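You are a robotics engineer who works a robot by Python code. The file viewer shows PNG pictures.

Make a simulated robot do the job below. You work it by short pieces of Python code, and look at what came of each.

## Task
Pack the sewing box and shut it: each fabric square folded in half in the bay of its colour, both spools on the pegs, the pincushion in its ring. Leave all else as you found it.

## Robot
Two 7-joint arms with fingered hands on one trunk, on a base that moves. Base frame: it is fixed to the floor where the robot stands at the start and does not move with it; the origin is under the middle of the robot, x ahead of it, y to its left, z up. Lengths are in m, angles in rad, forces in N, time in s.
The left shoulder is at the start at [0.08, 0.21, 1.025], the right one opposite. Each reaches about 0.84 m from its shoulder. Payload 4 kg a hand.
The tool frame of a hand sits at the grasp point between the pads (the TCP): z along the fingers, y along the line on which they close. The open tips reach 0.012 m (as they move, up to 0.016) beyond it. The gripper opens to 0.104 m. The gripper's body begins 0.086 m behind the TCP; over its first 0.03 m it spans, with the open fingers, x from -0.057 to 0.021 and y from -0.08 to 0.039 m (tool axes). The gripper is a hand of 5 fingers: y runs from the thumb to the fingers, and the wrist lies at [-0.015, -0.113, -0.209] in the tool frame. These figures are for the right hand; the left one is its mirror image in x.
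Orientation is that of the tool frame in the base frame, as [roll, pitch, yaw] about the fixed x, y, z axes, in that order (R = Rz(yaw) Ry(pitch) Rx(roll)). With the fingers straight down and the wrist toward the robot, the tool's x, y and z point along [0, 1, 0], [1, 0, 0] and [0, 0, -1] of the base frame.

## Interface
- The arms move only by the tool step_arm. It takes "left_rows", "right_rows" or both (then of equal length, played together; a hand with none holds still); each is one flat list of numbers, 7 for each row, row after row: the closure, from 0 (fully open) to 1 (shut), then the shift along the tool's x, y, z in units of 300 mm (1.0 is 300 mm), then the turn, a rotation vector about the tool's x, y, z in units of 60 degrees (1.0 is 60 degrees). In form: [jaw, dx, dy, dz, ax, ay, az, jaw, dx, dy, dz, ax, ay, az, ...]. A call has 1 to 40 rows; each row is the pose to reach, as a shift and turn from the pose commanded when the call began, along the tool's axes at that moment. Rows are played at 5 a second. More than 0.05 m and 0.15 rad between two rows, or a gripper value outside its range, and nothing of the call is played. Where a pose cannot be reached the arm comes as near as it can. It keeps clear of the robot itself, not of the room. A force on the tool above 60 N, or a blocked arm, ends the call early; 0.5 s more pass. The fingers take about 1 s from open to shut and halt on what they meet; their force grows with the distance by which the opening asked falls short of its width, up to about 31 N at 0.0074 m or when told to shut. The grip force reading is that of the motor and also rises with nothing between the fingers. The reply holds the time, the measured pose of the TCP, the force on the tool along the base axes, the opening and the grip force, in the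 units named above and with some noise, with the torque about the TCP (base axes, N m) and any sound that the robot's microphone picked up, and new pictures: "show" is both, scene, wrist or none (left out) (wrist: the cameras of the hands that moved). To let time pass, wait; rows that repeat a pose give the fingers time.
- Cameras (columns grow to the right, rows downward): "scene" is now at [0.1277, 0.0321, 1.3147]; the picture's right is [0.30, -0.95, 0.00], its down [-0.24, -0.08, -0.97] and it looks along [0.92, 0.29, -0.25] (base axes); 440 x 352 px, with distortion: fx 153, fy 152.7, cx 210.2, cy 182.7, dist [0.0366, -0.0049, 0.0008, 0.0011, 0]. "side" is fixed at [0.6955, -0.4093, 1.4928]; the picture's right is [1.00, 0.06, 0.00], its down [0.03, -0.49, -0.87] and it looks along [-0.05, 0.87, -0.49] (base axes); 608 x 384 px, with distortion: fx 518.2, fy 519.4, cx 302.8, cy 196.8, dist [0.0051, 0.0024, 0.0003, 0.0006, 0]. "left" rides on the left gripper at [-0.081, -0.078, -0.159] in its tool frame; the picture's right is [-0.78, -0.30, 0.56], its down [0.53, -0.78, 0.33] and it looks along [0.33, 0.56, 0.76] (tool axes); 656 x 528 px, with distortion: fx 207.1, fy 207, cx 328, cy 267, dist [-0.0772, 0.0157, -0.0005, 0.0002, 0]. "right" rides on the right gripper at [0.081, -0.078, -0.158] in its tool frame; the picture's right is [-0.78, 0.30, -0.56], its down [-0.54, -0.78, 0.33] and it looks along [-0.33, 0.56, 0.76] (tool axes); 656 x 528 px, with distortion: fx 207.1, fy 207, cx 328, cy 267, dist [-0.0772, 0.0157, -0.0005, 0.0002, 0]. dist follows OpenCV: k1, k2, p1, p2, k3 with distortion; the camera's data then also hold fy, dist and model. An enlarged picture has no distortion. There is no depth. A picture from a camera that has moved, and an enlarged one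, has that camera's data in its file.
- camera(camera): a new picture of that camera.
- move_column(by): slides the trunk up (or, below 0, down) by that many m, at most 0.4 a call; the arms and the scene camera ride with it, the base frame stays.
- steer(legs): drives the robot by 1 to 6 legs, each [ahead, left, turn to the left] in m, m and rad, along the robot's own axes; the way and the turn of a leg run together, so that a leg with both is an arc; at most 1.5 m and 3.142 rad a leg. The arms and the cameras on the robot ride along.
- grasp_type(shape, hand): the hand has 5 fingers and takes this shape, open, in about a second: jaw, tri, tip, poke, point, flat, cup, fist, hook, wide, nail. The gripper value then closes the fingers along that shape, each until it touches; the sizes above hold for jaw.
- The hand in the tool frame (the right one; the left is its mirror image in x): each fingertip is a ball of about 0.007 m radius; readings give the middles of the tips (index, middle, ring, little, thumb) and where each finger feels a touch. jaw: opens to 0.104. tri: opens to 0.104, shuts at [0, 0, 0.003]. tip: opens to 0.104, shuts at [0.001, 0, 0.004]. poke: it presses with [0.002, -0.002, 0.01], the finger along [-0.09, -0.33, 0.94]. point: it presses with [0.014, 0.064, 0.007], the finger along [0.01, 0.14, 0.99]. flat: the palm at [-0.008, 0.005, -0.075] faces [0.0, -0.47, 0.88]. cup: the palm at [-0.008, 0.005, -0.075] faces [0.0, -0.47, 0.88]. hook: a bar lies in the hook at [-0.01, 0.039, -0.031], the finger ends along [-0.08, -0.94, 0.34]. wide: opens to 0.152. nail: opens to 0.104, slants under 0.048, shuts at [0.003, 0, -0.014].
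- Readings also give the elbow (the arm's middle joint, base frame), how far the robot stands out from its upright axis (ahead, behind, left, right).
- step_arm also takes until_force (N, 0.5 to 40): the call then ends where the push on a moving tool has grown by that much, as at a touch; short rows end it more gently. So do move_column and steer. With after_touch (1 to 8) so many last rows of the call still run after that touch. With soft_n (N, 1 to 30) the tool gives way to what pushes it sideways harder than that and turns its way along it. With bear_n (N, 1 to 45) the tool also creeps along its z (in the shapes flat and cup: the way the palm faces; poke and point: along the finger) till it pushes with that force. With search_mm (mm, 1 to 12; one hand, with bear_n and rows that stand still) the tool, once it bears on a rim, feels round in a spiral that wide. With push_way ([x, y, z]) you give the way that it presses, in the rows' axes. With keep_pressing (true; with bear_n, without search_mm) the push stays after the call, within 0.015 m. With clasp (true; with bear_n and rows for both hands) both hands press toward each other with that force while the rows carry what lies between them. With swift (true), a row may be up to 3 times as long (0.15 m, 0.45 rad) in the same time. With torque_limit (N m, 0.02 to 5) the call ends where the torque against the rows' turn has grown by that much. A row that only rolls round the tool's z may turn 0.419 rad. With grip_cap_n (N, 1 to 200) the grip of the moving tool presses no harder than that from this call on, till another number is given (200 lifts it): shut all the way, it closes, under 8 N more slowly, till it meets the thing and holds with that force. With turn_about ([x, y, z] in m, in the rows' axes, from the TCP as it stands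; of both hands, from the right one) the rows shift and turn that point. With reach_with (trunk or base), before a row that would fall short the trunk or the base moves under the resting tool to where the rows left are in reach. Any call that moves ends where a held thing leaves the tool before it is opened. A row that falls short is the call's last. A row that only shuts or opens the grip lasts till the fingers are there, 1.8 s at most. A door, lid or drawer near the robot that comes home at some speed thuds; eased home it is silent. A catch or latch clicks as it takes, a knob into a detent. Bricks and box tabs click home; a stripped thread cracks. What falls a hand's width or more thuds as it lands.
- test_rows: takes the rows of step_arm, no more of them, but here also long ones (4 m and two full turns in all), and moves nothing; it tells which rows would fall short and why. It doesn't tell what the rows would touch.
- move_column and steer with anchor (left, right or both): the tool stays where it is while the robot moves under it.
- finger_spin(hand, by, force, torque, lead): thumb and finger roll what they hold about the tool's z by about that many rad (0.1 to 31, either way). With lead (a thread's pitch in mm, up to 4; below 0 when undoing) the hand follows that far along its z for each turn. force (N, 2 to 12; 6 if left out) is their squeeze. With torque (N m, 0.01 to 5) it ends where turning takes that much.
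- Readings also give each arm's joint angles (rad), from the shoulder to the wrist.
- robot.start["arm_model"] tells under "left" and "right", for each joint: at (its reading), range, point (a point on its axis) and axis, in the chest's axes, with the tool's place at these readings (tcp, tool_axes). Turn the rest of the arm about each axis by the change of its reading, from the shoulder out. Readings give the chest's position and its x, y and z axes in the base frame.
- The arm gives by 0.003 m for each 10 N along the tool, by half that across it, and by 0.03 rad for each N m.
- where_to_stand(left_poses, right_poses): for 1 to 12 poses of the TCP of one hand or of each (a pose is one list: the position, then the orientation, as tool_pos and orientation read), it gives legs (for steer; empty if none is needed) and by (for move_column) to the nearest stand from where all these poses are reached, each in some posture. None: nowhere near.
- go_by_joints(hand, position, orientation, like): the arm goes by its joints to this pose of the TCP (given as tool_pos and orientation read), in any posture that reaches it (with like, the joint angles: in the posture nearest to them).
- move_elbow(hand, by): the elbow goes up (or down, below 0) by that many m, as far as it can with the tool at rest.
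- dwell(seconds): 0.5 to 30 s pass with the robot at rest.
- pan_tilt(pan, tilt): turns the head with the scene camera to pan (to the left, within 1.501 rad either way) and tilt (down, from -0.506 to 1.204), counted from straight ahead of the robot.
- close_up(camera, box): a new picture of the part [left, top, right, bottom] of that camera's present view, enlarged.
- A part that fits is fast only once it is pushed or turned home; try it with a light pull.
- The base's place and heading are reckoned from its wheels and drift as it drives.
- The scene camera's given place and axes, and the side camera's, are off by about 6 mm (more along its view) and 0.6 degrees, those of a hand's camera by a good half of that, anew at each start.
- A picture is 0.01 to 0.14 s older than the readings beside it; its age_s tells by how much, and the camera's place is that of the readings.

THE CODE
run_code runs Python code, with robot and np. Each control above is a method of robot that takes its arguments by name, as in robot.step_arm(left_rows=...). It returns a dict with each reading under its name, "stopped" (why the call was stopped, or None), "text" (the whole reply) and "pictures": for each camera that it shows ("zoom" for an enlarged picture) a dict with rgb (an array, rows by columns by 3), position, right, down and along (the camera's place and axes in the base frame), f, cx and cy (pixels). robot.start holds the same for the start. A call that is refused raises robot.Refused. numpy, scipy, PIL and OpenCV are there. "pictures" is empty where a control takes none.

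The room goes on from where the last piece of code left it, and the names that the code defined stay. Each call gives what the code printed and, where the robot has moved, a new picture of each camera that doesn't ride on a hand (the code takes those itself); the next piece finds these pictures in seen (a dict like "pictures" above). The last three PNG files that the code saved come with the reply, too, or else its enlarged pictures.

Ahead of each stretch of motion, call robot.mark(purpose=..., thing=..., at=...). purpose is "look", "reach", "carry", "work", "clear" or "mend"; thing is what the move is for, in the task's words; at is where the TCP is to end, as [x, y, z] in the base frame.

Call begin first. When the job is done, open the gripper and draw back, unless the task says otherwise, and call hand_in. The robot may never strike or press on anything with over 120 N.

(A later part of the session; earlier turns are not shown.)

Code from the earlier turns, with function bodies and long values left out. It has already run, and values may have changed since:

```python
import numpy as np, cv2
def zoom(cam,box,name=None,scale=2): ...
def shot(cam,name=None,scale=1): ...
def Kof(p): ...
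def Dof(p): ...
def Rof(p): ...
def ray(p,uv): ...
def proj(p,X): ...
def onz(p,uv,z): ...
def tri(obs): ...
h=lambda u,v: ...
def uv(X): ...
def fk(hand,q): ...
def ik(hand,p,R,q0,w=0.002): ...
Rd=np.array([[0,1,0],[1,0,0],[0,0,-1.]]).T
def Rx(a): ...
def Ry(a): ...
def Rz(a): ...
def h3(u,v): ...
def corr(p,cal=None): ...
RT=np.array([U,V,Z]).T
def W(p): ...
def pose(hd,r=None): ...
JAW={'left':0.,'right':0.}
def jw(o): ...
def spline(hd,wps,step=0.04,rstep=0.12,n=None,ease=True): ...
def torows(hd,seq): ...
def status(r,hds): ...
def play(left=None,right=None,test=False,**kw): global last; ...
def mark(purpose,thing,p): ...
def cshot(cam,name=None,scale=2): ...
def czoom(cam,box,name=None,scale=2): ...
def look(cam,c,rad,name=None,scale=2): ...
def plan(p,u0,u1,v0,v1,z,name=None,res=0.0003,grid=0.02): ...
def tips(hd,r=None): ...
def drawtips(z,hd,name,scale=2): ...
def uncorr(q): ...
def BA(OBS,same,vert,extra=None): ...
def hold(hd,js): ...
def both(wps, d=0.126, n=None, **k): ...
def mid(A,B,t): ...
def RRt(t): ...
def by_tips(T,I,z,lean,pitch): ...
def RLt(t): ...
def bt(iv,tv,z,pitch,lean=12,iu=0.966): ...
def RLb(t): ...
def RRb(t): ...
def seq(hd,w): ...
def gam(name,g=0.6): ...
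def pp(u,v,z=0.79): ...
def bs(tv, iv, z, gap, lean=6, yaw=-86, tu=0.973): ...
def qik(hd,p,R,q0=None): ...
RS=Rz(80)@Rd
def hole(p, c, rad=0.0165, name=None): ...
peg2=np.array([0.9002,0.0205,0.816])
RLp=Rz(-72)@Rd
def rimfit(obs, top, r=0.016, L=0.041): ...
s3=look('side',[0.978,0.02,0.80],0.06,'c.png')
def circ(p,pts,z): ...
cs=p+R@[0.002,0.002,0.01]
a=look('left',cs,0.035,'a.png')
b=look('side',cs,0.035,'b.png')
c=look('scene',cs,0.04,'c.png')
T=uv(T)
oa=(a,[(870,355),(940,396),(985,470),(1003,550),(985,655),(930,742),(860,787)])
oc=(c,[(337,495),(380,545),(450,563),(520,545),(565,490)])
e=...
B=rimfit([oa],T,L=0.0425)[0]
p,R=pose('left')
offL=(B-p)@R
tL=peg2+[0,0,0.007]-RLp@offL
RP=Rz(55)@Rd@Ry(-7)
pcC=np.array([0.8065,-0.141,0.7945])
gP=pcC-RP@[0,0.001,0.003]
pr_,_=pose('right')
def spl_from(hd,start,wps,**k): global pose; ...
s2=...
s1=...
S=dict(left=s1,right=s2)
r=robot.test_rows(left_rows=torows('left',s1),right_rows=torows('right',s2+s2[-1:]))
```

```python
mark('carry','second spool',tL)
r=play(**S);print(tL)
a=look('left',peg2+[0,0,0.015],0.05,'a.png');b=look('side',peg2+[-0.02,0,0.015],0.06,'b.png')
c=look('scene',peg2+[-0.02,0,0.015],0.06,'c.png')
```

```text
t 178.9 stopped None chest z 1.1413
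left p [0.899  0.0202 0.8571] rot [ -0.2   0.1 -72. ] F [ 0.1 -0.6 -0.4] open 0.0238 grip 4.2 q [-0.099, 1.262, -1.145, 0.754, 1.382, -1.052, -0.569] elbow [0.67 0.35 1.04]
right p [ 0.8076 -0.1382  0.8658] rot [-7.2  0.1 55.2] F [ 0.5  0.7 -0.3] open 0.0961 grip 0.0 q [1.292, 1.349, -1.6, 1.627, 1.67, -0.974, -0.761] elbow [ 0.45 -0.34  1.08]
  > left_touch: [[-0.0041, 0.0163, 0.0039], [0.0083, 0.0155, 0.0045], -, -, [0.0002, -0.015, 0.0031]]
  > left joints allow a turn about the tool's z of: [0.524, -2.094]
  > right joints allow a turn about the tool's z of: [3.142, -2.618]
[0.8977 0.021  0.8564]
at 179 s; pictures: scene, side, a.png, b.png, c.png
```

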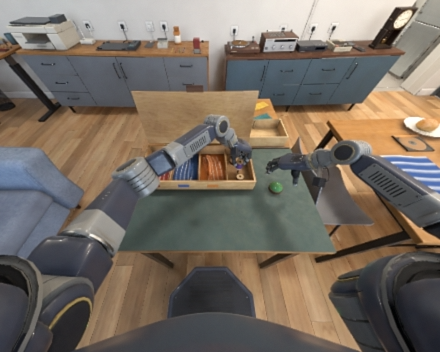

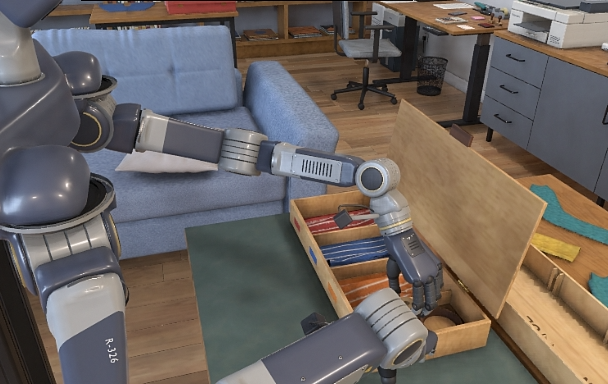

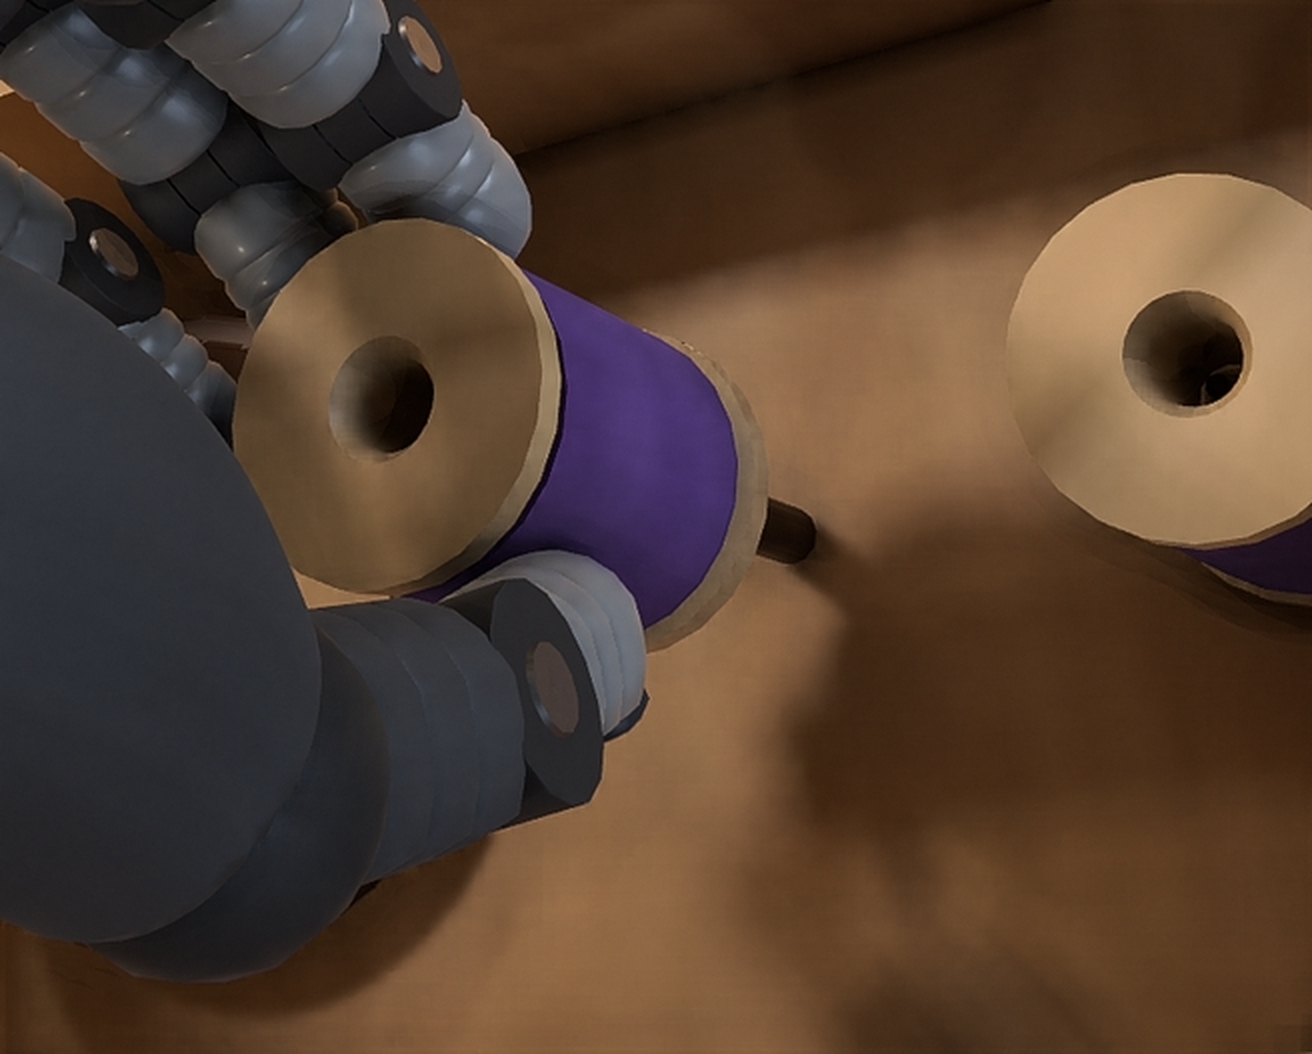

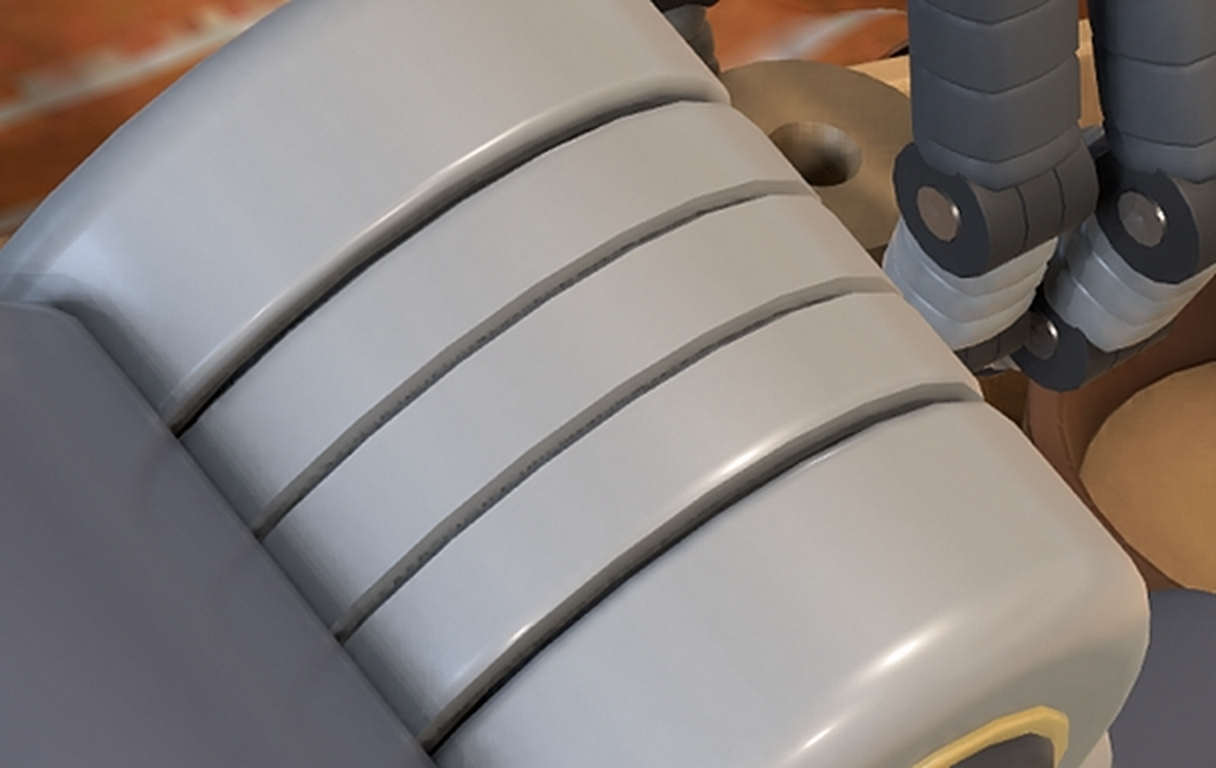

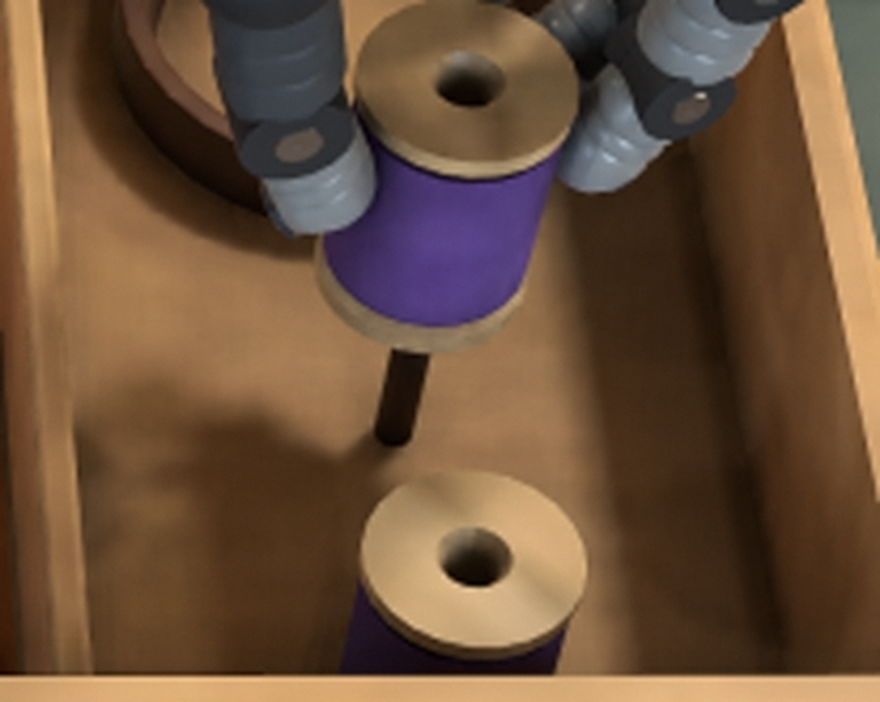

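```python
T,e=tri([(a,h(382,399)),(b,h(815,153)),(c,h(469,79))]);T=uv(T);print('top',T,e)
oa=(a,[(690,345),(738,388),(762,445),(768,505),(750,570),(710,622),(670,646)]);oc=(c,[(318,285),(355,332),(420,351),(480,340),(518,305)])
for o in ([oa],[oc],[oa,oc]):B,e=rimfit(o,T,L=0.0425);print(B,e)
print('peg2 base',uv(onz(a,h(788,534),0.786)),uv(onz(c,h(393,433),0.786)))
T1,e=tri([(a,h(1187,353)),(c,h(476,556))]);print('spool1 top',uv(T1),e)
```

```text
top [0.9012 0.0202 0.8655] [0.5, 0.1, 0.5]
[0.903  0.0204 0.823 ] 0.23
[0.9017 0.0214 0.8228] 0.37
[0.9035 0.0204 0.8216] 0.87
peg2 base [0.902 0.019 0.786] [0.8997 0.0202 0.786 ]
spool1 top [0.8456 0.019  0.8251] [0.3, 0.3]
at 179 s; pictures: none, as the robot has not moved
```

```python
p,R=pose('left');q=p+[-0.0014,-0.0007,0]
seq_=[(q+[0,0,-d],RLp,JAW['left']) for d in (0.002,0.007,0.012,0.017,0.022,0.027,0.032,0.036,0.0395)]
mark('carry','second spool',seq_[-1][0])
r=play(left=seq_,until_force=3.0)
a=look('left',peg2+[-0.01,0,-0.005],0.05,'a.png')
c=look('scene',peg2+[-0.02,0,0.0],0.06,'c.png')
```

```text
t 181.5 stopped stopped in row 9 (left hand): the force on the tool changed by as much as was asked; the commanded pose now lies on the row's line, as far along as the tool got chest z 1.1418
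left p [0.8973 0.0207 0.8184] rot [ -0.2   0.  -72. ] F [-0.9  0.   0.7] open 0.0251 grip 9.2 q [-0.113, 1.206, -1.171, 0.712, 1.393, -0.984, -0.618] elbow [0.67 0.35 1.03]
  > left_touch: [[-0.0048, 0.0162, 0.0036], [0.0079, 0.0149, 0.0033], -, -, [-0.0006, -0.0161, 0.0026]]
  > left joints allow a turn about the tool's z of: [0.349, -1.92]
  > stopped in row 9 (left hand): the force on the tool changed by as much as was asked; the commanded pose now lies on the row's line, as far along as the tool got
at 182 s; pictures: scene, side, a.png, c.png
```

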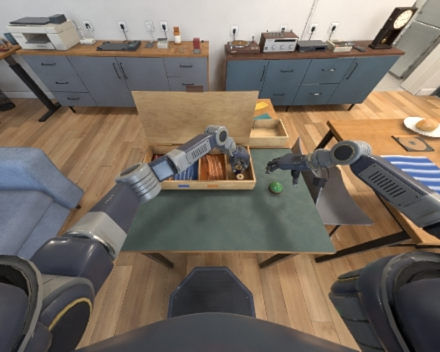

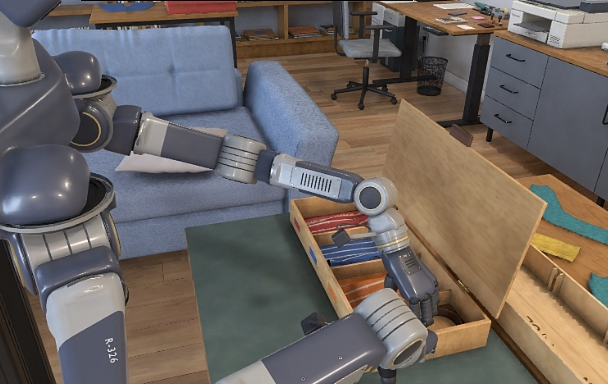

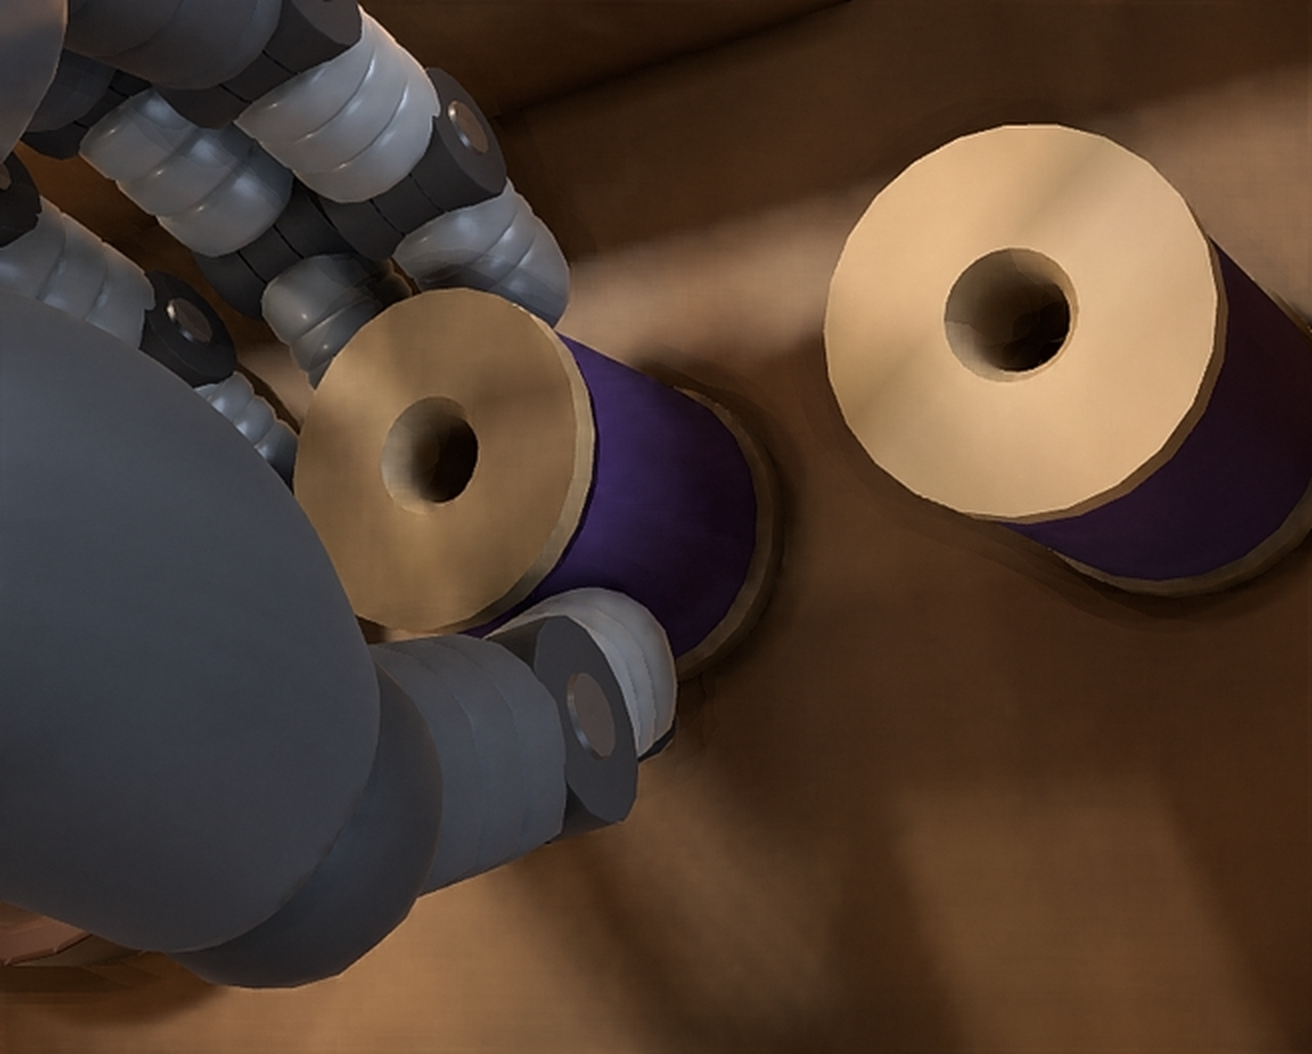

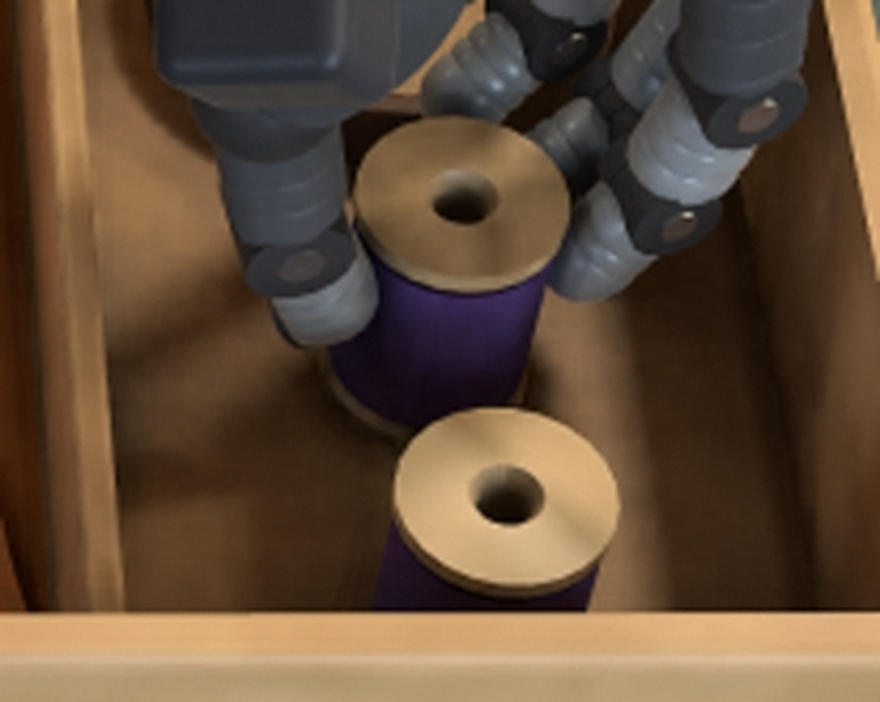

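```python
mark('reach','pincushion',gP)
r=robot.grasp_type(shape='tri',hand='right');last=r;JAW['right']=0.0;status(r,['right'])
print(r['right_fingertips'])
a=look('right',pcC+[0,0,0.03],0.09,'a.png')
c=look('scene',pcC+[0,0,0.06],0.11,'c.png')
```

```text
t 182.4 stopped None chest z 1.1418
right p [ 0.8073 -0.1383  0.8659] rot [-7.2  0.1 55.2] F [-0.4 -0.4  0.1] open 0.0983 grip 0.1 q [1.292, 1.349, -1.6, 1.627, 1.67, -0.972, -0.761] elbow [ 0.45 -0.34  1.08]
  > left_touch: [[-0.0041, 0.0152, 0.003], [0.0075, 0.0155, 0.0042], -, -, [0.0001, -0.0152, 0.0029]]
[[0.0092, 0.0575, 0.0022], [-0.0099, 0.0582, 0.0039], [-0.0251, -0.0076, -0.0516], [-0.0375, -0.0091, -0.0568], [0.0003, -0.0584, 0.0023]]
at 184 s; pictures: scene, side, a.png, c.png
```

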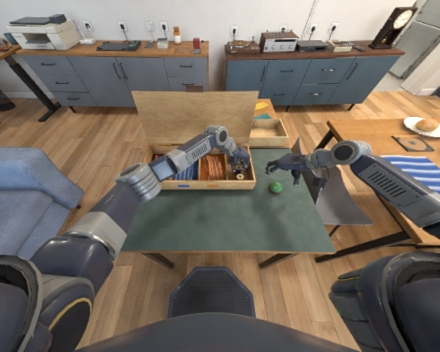

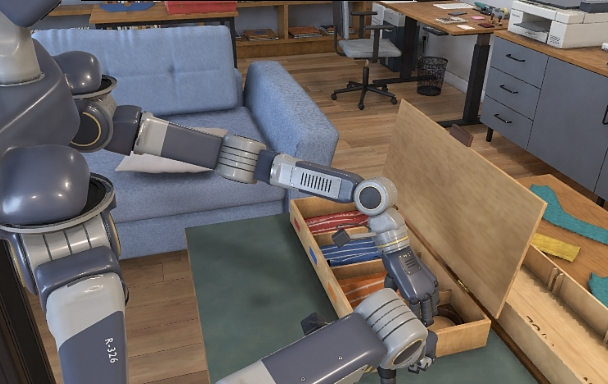

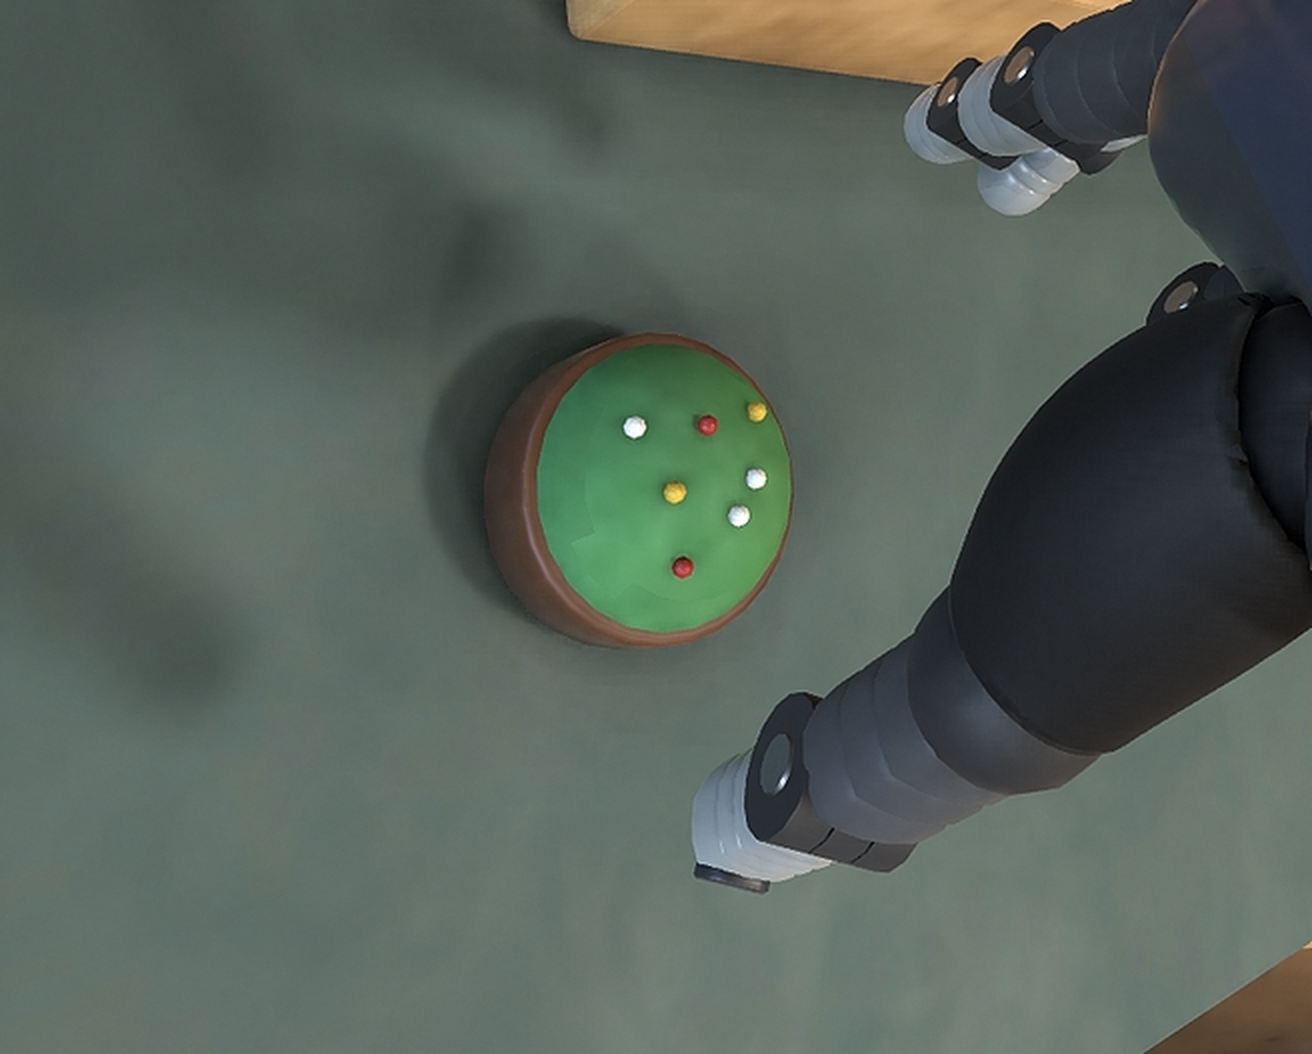

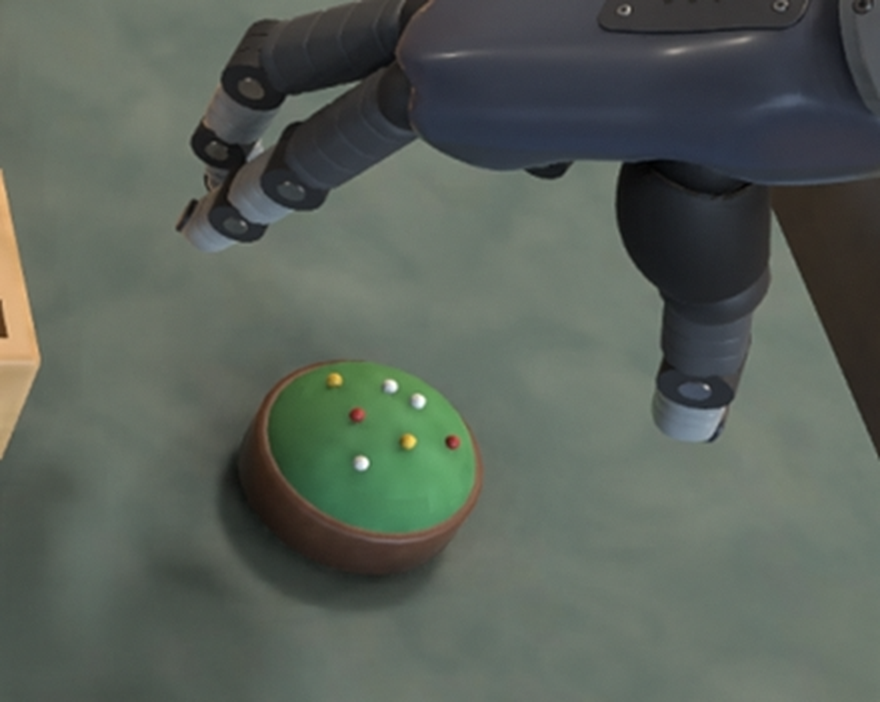

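```python
pa=[(660,333),(740,372),(793,480),(760,590),(700,637),(640,643),(560,593),(523,490),(545,410),(600,348)]
pc_=[(258,425),(285,380),(335,360),(482,465),(470,512),(420,538),(360,540),(300,508),(265,465)]
for z in (0.796,0.798,0.80,0.802):print(z,circ(a,pa,z),circ(c,pc_,z))
print('bottom',circ(a,[(505,415),(486,490),(500,565),(545,620)],0.781),circ(c,[(238,465),(262,515),(320,562),(380,574),(435,555)],0.781))
for nm,q1,q2 in (('y',(675,493),(408,441)),('r',(708,425),(358,415)),('w',(739,516),(418,401)),('r2',(683,567),(453,442))):
    X,e=tri([(a,h(*q1)),(c,h(*q2))]);print(nm,uv(X),e)
t1=look('side',[1.09,0.217,1.08],0.05,'a.png');t2=look('scene',[1.09,0.217,1.08],0.06,'b.png');t3=look('side',[1.06,-0.04,0.96],0.15,'c.png')
```

```text
0.796 (array([ 0.8059, -0.1384]), np.float64(0.0293), 0.0006) (array([ 0.8072, -0.1416]), np.float64(0.0296), 0.0007)
0.798 (array([ 0.8047, -0.1384]), np.float64(0.029), 0.0006) (array([ 0.8059, -0.1406]), np.float64(0.0295), 0.0007)
0.8 (array([ 0.8035, -0.1385]), np.float64(0.0288), 0.0006) (array([ 0.8046, -0.1396]), np.float64(0.0294), 0.0007)
0.802 (array([ 0.8024, -0.1386]), np.float64(0.0285), 0.0006) (array([ 0.8033, -0.1385]), np.float64(0.0293), 0.0007)
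bottom (array([ 0.8058, -0.1378]), np.float64(0.03), 0.0001) (array([ 0.8072, -0.1415]), np.float64(0.03), 0.0007)
y [ 0.7942 -0.1407  0.8189] [0.5, 0.5]
r [ 0.8025 -0.1296  0.8189] [0.5, 0.5]
w [ 0.8065 -0.1464  0.8192] [0.6, 0.6]
r2 [ 0.7951 -0.1534  0.8171] [0.5, 0.5]
at 189 s; pictures: a.png, b.png, c.png
```

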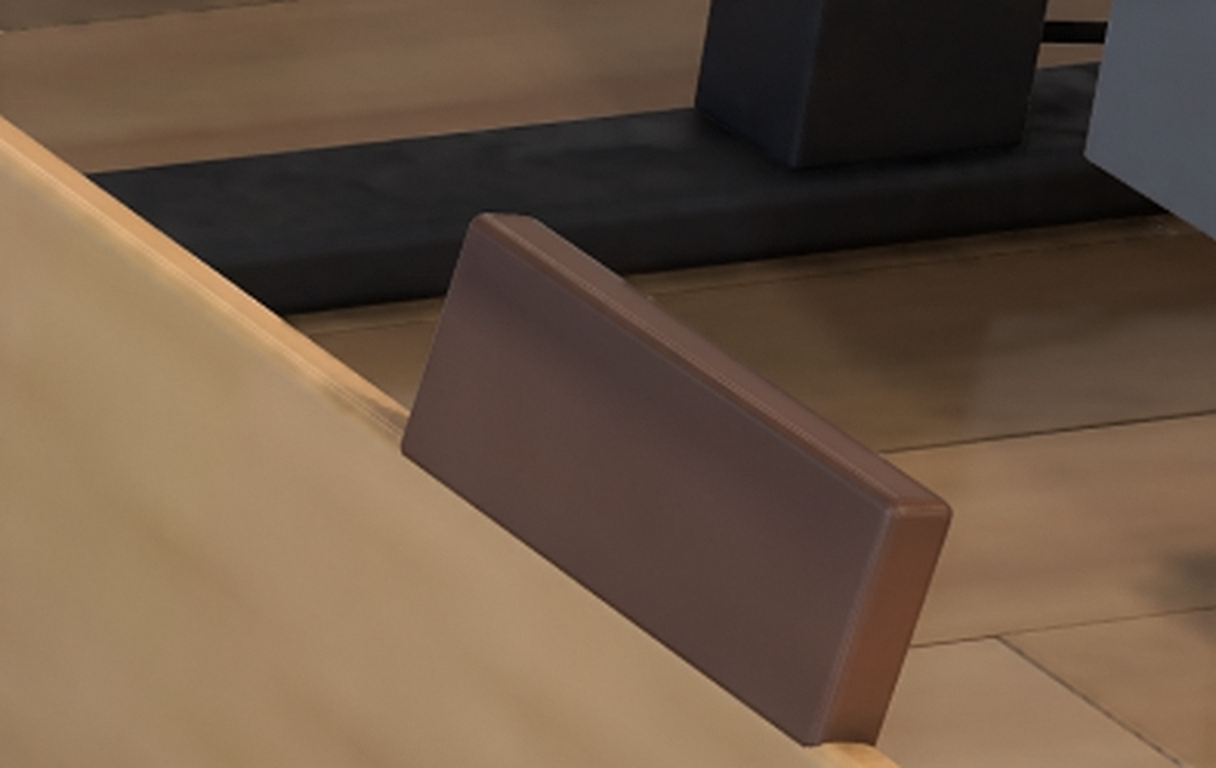

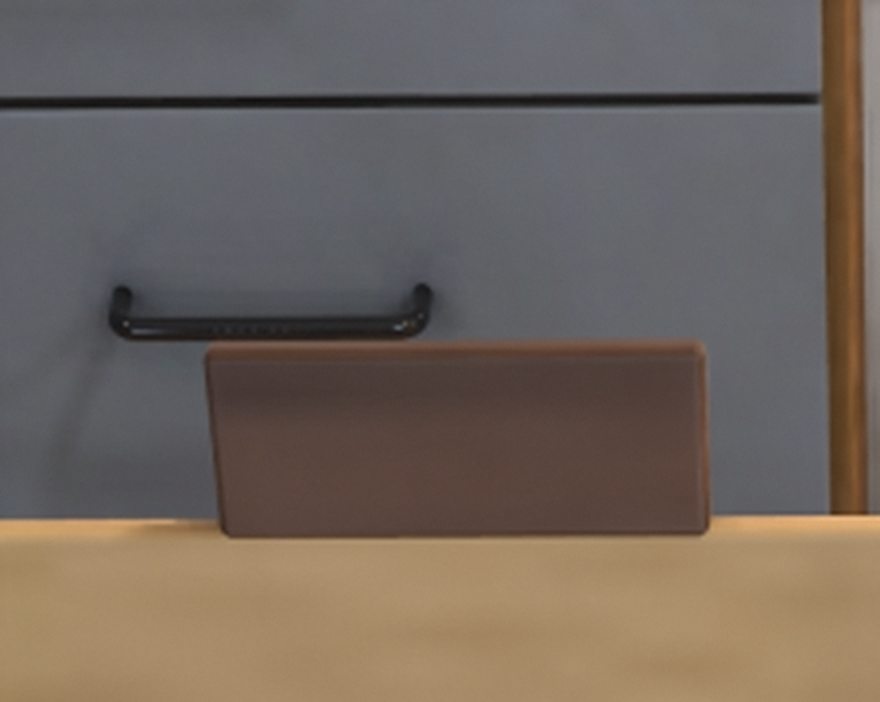

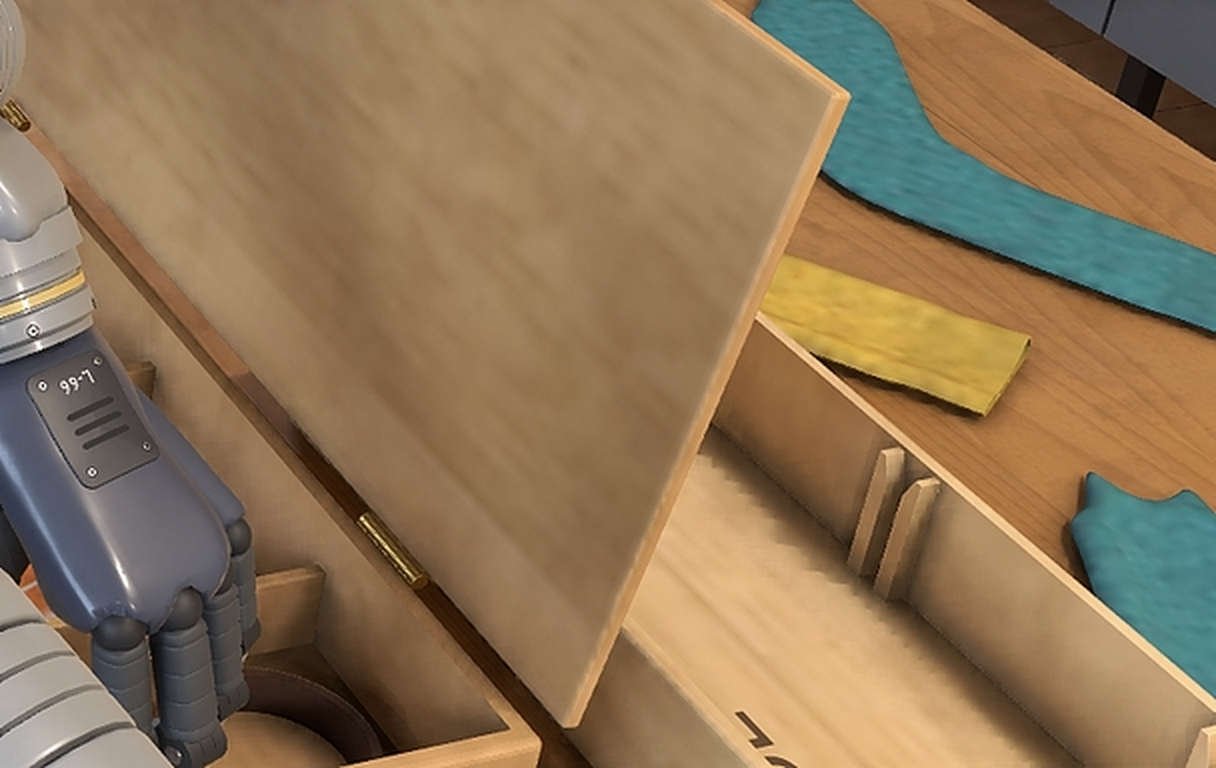

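```python
for nm,q1,q2 in (('top left',(476,218),(207,354)),('top right',(893,510),(704,352)),('bot left',(402,452),(224,535)),('bot right',(808,745),(708,532))):
    X,e=tri([(t1,h(*q1)),(t2,h(*q2))]);print(nm,uv(X),e)
def onv(p,q,v):
    o,d=ray(p,h(*q));o=uv(o);d=RT.T@d;return o+d*(v-o[1])/d[1]
print('tab right face',onv(t1,(893,510),0.182),onv(t1,(952,508),0.182),onv(t1,(808,745),0.182),onv(t1,(876,743),0.182))
print('lid right edge',[onv(t3,q,-0.041).round(4) for q in ((835,96),(850,94),(562,725),(578,724),(520,742),(541,740))])
t4=look('scene',[1.04,0.05,0.84],0.04,'b.png');t5=look('side',[1.04,0.03,0.84],0.045,'a.png')
```

```text
top left [1.0909 0.2497 1.0984] [0.1, 0.1]
top right [1.0902 0.1807 1.0984] [0.1, 0.1]
bot left [1.0871 0.2499 1.0762] [0.2, 0.2]
bot right [1.0859 0.181  1.0769] [0.0, 0.0]
tab right face [1.091  0.182  1.0976] [1.0968 0.182  1.0971] [1.0867 0.182  1.0764] [1.0934 0.182  1.0758]
lid right edge [array([ 1.0871, -0.041 ,  1.0752]), array([ 1.0922, -0.041 ,  1.075 ]), array([ 1.0452, -0.041 ,  0.8462]), array([ 1.0514, -0.041 ,  0.845 ]), array([ 1.0303, -0.041 ,  0.8428]), array([ 1.0384, -0.041 ,  0.8415])]
at 192 s; pictures: b.png, a.png
```

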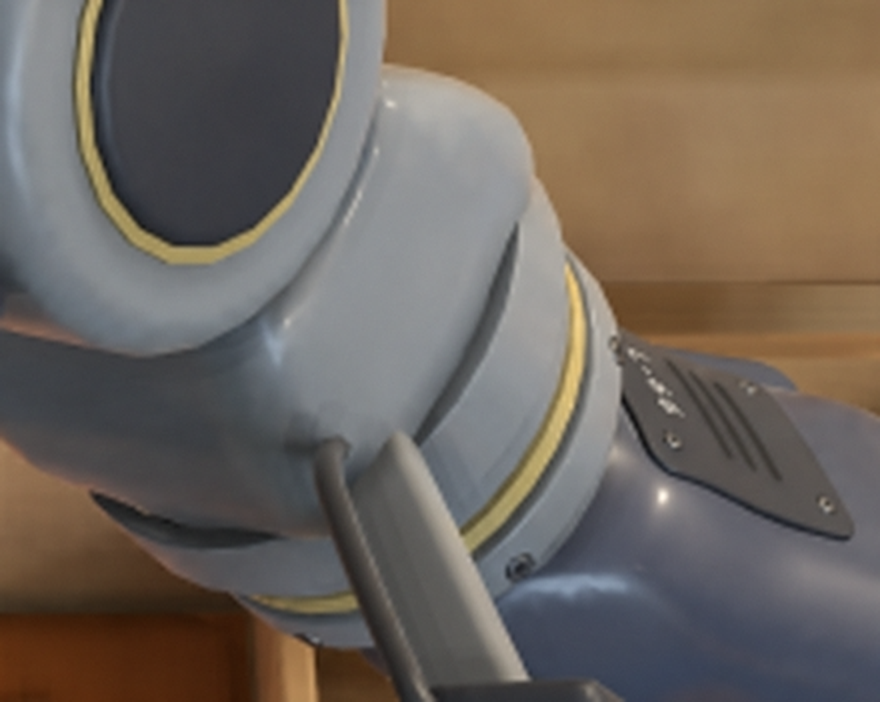

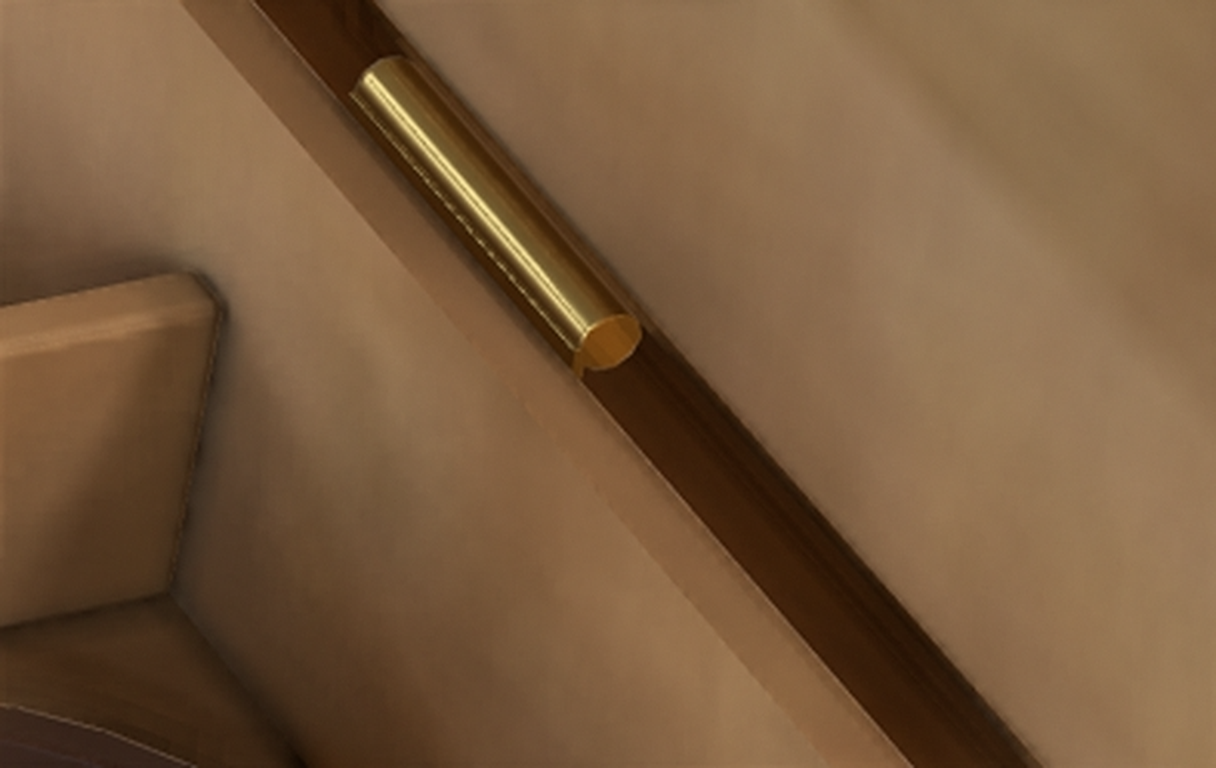

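```python
HG=np.array([1.043,0.8425]);TH0=100.4
def lidpose(th,phi,r=0.2425,off=0.0041,v=0.220,yaw=0):
    t=np.radians(th);d=np.array([-np.cos(t),np.sin(t)]);n=np.array([np.sin(t),np.cos(t)])
    m=HG+r*d+off*n;R=Ry(-phi)@Rz(yaw)@Rd
    return np.array([m[0],v,m[1]])-R@[0,0,0.0032],R
A_=np.array(last['chest axes']).T;c_=np.array(last['chest position'])
for phi0 in (15,20,25,30):
    p,R=lidpose(TH0,phi0);q,e,el=qik('left',p,R);print(phi0,p.round(3),q.round(2),round(e,4),el.round(2))
    p2=p+[0.0,0,0.035];q,e,el=qik('left',p2,R);print('   pre',q.round(2),round(e,4),el.round(2))
for phi1 in (45,50,55,60):
  q=None
  for th in (100,75,50,25,0):
    phi=25+(phi1-25)*(1-th/100);p,R=lidpose(th,phi);q,e,el=qik('left',p,R,q)
    wr_=uv(A_@fk('left',q)[2][5]+c_)
    if th in(50,25,0):print(phi1,th,p.round(3),q.round(2),round(e,4),'elbow',el.round(2),'wrist',wr_.round(3))
print('shoulder',uv(A_@fk('left',q)[2][1]+c_))
```

```text
15 [1.09  0.22  1.083] [ 0.05  1.68 -1.23  0.58  0.88 -1.06  0.58] 0.0001 [0.69 0.39 1.17]
   pre [ 0.01  1.76 -1.26  0.5   0.96 -1.08  0.53] 0.0001 [0.68 0.38 1.19]
20 [1.09  0.22  1.083] [ 0.1   1.61 -1.15  0.73  0.71 -1.04  0.66] 0.0001 [0.69 0.41 1.15]
   pre [ 0.08  1.7  -1.18  0.67  0.79 -1.06  0.62] 0.0001 [0.69 0.4  1.17]
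25 [1.089 0.22  1.083] [ 0.12  1.52 -1.06  0.85  0.53 -1.03  0.71] 0.0001 [0.68 0.42 1.12]
   pre [ 0.11  1.62 -1.09  0.8   0.62 -1.05  0.69] 0.0001 [0.69 0.41 1.15]
30 [1.089 0.22  1.083] [ 0.13  1.43 -0.98  0.94  0.35 -1.01  0.74] 0.0001 [0.68 0.42 1.09]
   pre [ 0.13  1.53 -1.01  0.9   0.44 -1.03  0.73] 0.0001 [0.68 0.42 1.12]
45 50 [0.888 0.22  1.034] [ 0.48  1.17 -1.28  1.92  0.09 -1.46  1.12] 0.0 elbow [0.62 0.51 1.02] wrist [0.675 0.235 1.14 ]
45 25 [0.823 0.22  0.951] [ 0.65  0.96 -1.71  2.09 -0.35 -1.47  1.36] 0.0 elbow [0.57 0.53 0.97] wrist [0.602 0.235 1.039]
45 0 [0.798 0.22  0.849] [ 0.73  0.87 -2.15  1.9  -0.74 -1.45  1.74] 0.0 elbow [0.55 0.53 0.96] wrist [0.57  0.235 0.917]
50 50 [0.888 0.22  1.033] [ 0.49  1.14 -1.3   1.93  0.02 -1.44  1.13] 0.0 elbow [0.62 0.51 1.01] wrist [0.671 0.235 1.13 ]
50 25 [0.823 0.22  0.951] [ 0.67  0.94 -1.78  2.08 -0.46 -1.45  1.41] 0.0 elbow [0.57 0.53 0.97] wrist [0.596 0.235 1.024]
50 0 [0.798 0.22  0.849] [ 0.72  0.86 -2.2   1.86 -0.86 -1.48  1.82] 0.0 elbow [0.55 0.53 0.96] wrist [0.565 0.235 0.896]
55 50 [0.888 0.22  1.033] [ 0.5   1.11 -1.33  1.94 -0.06 -1.42  1.15] 0.0 elbow [0.61 0.51 1.01] wrist [0.667 0.235 1.121]
55 25 [0.823 0.22  0.951] [ 0.69  0.93 -1.84  2.06 -0.57 -1.44  1.46] 0.0 elbow [0.56 0.53 0.97] wrist [0.592 0.235 1.009]
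55 0 [0.798 0.22  0.848] [ 0.71  0.84 -2.25  1.8  -0.97 -1.52  1.88] 0.0 elbow [0.55 0.53 0.95] wrist [0.561 0.235 0.876]
60 50 [0.888 0.22  1.033] [ 0.51  1.08 -1.35  1.95 -0.13 -1.39  1.17] 0.0 elbow [0.61 0.51 1.  ] wrist [0.663 0.235 1.111]
60 25 [0.822 0.22  0.951] [ 0.7   0.92 -1.9   2.04 -0.68 -1.43  1.52] 0.0 elbow [0.56 0.53 0.97] wrist [0.588 0.235 0.993]
60 0 [0.798 0.22  0.848] [ 0.7   0.82 -2.28  1.74 -1.07 -1.56  1.95] 0.0 elbow [0.55 0.52 0.95] wrist [0.56  0.235 0.855]
shoulder [0.3892 0.3608 1.1425]
at 192 s; pictures: none, as the robot has not moved
```

```python
pl_,_=pose('left')
s1=[(pl_,RLp,jw(0.033)),(pl_+[0,0.0005,0.001],RLp,jw(0.040)),(pl_+[0,0.001,0.008],RLp,jw(0.042)),(pl_+[0,0.002,0.026],RLp,jw(0.042))]
RW=Ry(-26)@Rd
s1+=spl_from('left',s1[-1],[([0.898,0.03,0.875],None,None),([0.92,0.12,0.97],mid(RLp,RW,0.45),None),([0.97,0.20,1.07],mid(RLp,RW,0.88),None),([1.01,0.22,1.112],RW,jw(0.048))],n=13)
pcC=np.array([0.806,-0.1385,0.7935]);gP=pcC-RP@[0,0.0005,0.003]
n=len(s1)
s2=hold('right',[JAW['right']]*(n-7))+spline('right',[(gP+[0,0,0.03],RP,jw(0.086)),(gP,RP,jw(0.078))],n=7)
S=dict(left=s1,right=s2)
r=robot.test_rows(left_rows=torows('left',s1),right_rows=torows('right',s2));print(r['text'][:100],n,gP)
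if 'every row is in reach' in r['text']:
    mark('clear','second spool',[1.01,0.22,1.112])
    r=play(**S);print(tips('right').round(4),last['right_fingertips'])
    a=look('right',pcC,0.06,'a.png');c=look('scene',pcC+[0,0,0.02],0.08,'b.png');d=look('side',[0.92,0.02,0.80],0.10,'c.png')
```

```text
every row is in reach
left fingertips at the last pose, as now bent (base frame): [[0.9, 0.541, 1.11 17 [ 0.8054 -0.1387  0.7965]
Traceback (most recent call last):
  File "code98", line 12, in <module>
    r=play(**S);print(tips('right').round(4),last['right_fingertips'])
  File "code11", line 52, in play
    r=robot.step_arm(**a,**kw);last=r
Refused: row 8 steps farther than a row can; nothing moved
at 194 s; pictures: scene, side
```

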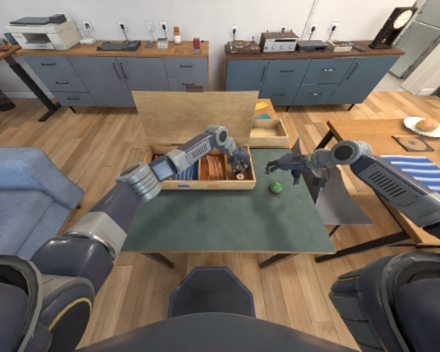

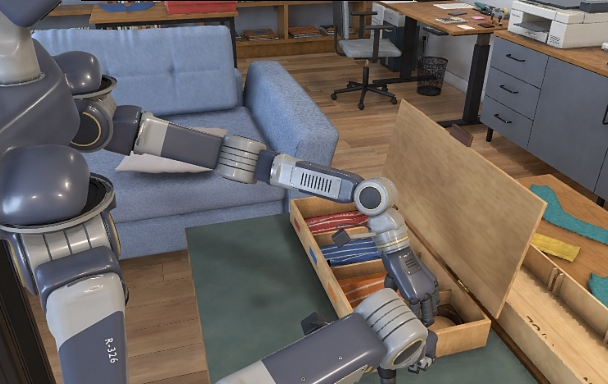

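```python
s1=s1[:4]+spl_from('left',s1[3],[([0.898,0.03,0.875],None,None),([0.92,0.12,0.97],mid(RLp,RW,0.45),None),([0.97,0.20,1.07],mid(RLp,RW,0.88),None),([1.01,0.22,1.112],RW,jw(0.048))])
n=len(s1)
s2=hold('right',[JAW['right']]*(n-7))+spline('right',[(gP+[0,0,0.03],RP,jw(0.086)),(gP,RP,jw(0.078))],n=7)
S=dict(left=s1,right=s2)
r=robot.test_rows(left_rows=torows('left',s1),right_rows=torows('right',s2));print(r['text'][:100],n,gP)
if 'every row is in reach' in r['text']:
    mark('clear','second spool',[1.01,0.22,1.112])
    r=play(**S);print(tips('right').round(4),last['right_fingertips'])
    a=look('right',pcC,0.06,'a.png');c=look('scene',pcC+[0,0,0.02],0.08,'b.png');d=look('side',[0.92,0.02,0.80],0.10,'c.png')
```

```text
every row is in reach
left fingertips at the last pose, as now bent (base frame): [[0.9, 0.541, 1.11 19 [ 0.8054 -0.1387  0.7965]
t 201.0 stopped None chest z 1.1417
left p [1.0072 0.2198 1.1142] rot [ -0.2 -26.4   0. ] F [0.  0.6 0.6] open 0.0464 grip 0.0 q [0.284, 1.513, -1.075, 1.304, 0.511, -1.295, 0.862] elbow [0.67 0.47 1.12]
right p [ 0.8033 -0.1388  0.7935] rot [-7.2  0.1 55.2] F [ 0.4  0.2 -0.6] open 0.0794 grip 0.1 q [1.302, 1.211, -1.71, 1.557, 1.587, -0.873, -0.855] elbow [ 0.45 -0.33  1.04]
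  > left joints allow a turn about the tool's z of: [1.745, -1.571]
  > right joints allow a turn about the tool's z of: [2.443, -2.443]
[[ 0.8235 -0.0957  0.7882]
 [ 0.8371 -0.1062  0.7903]
 [ 0.8147 -0.1547  0.8508]
 [ 0.8226 -0.1615  0.8605]
 [ 0.7777 -0.1764  0.7903]] [[0.0087, 0.0469, 0.0041], [-0.0086, 0.046, 0.0042], [-0.0254, -0.0067, -0.0545], [-0.037, -0.0078, -0.0628], [0.0, -0.0455, 0.0033]]
at 201 s; pictures: scene, side, a.png, b.png, c.png
```

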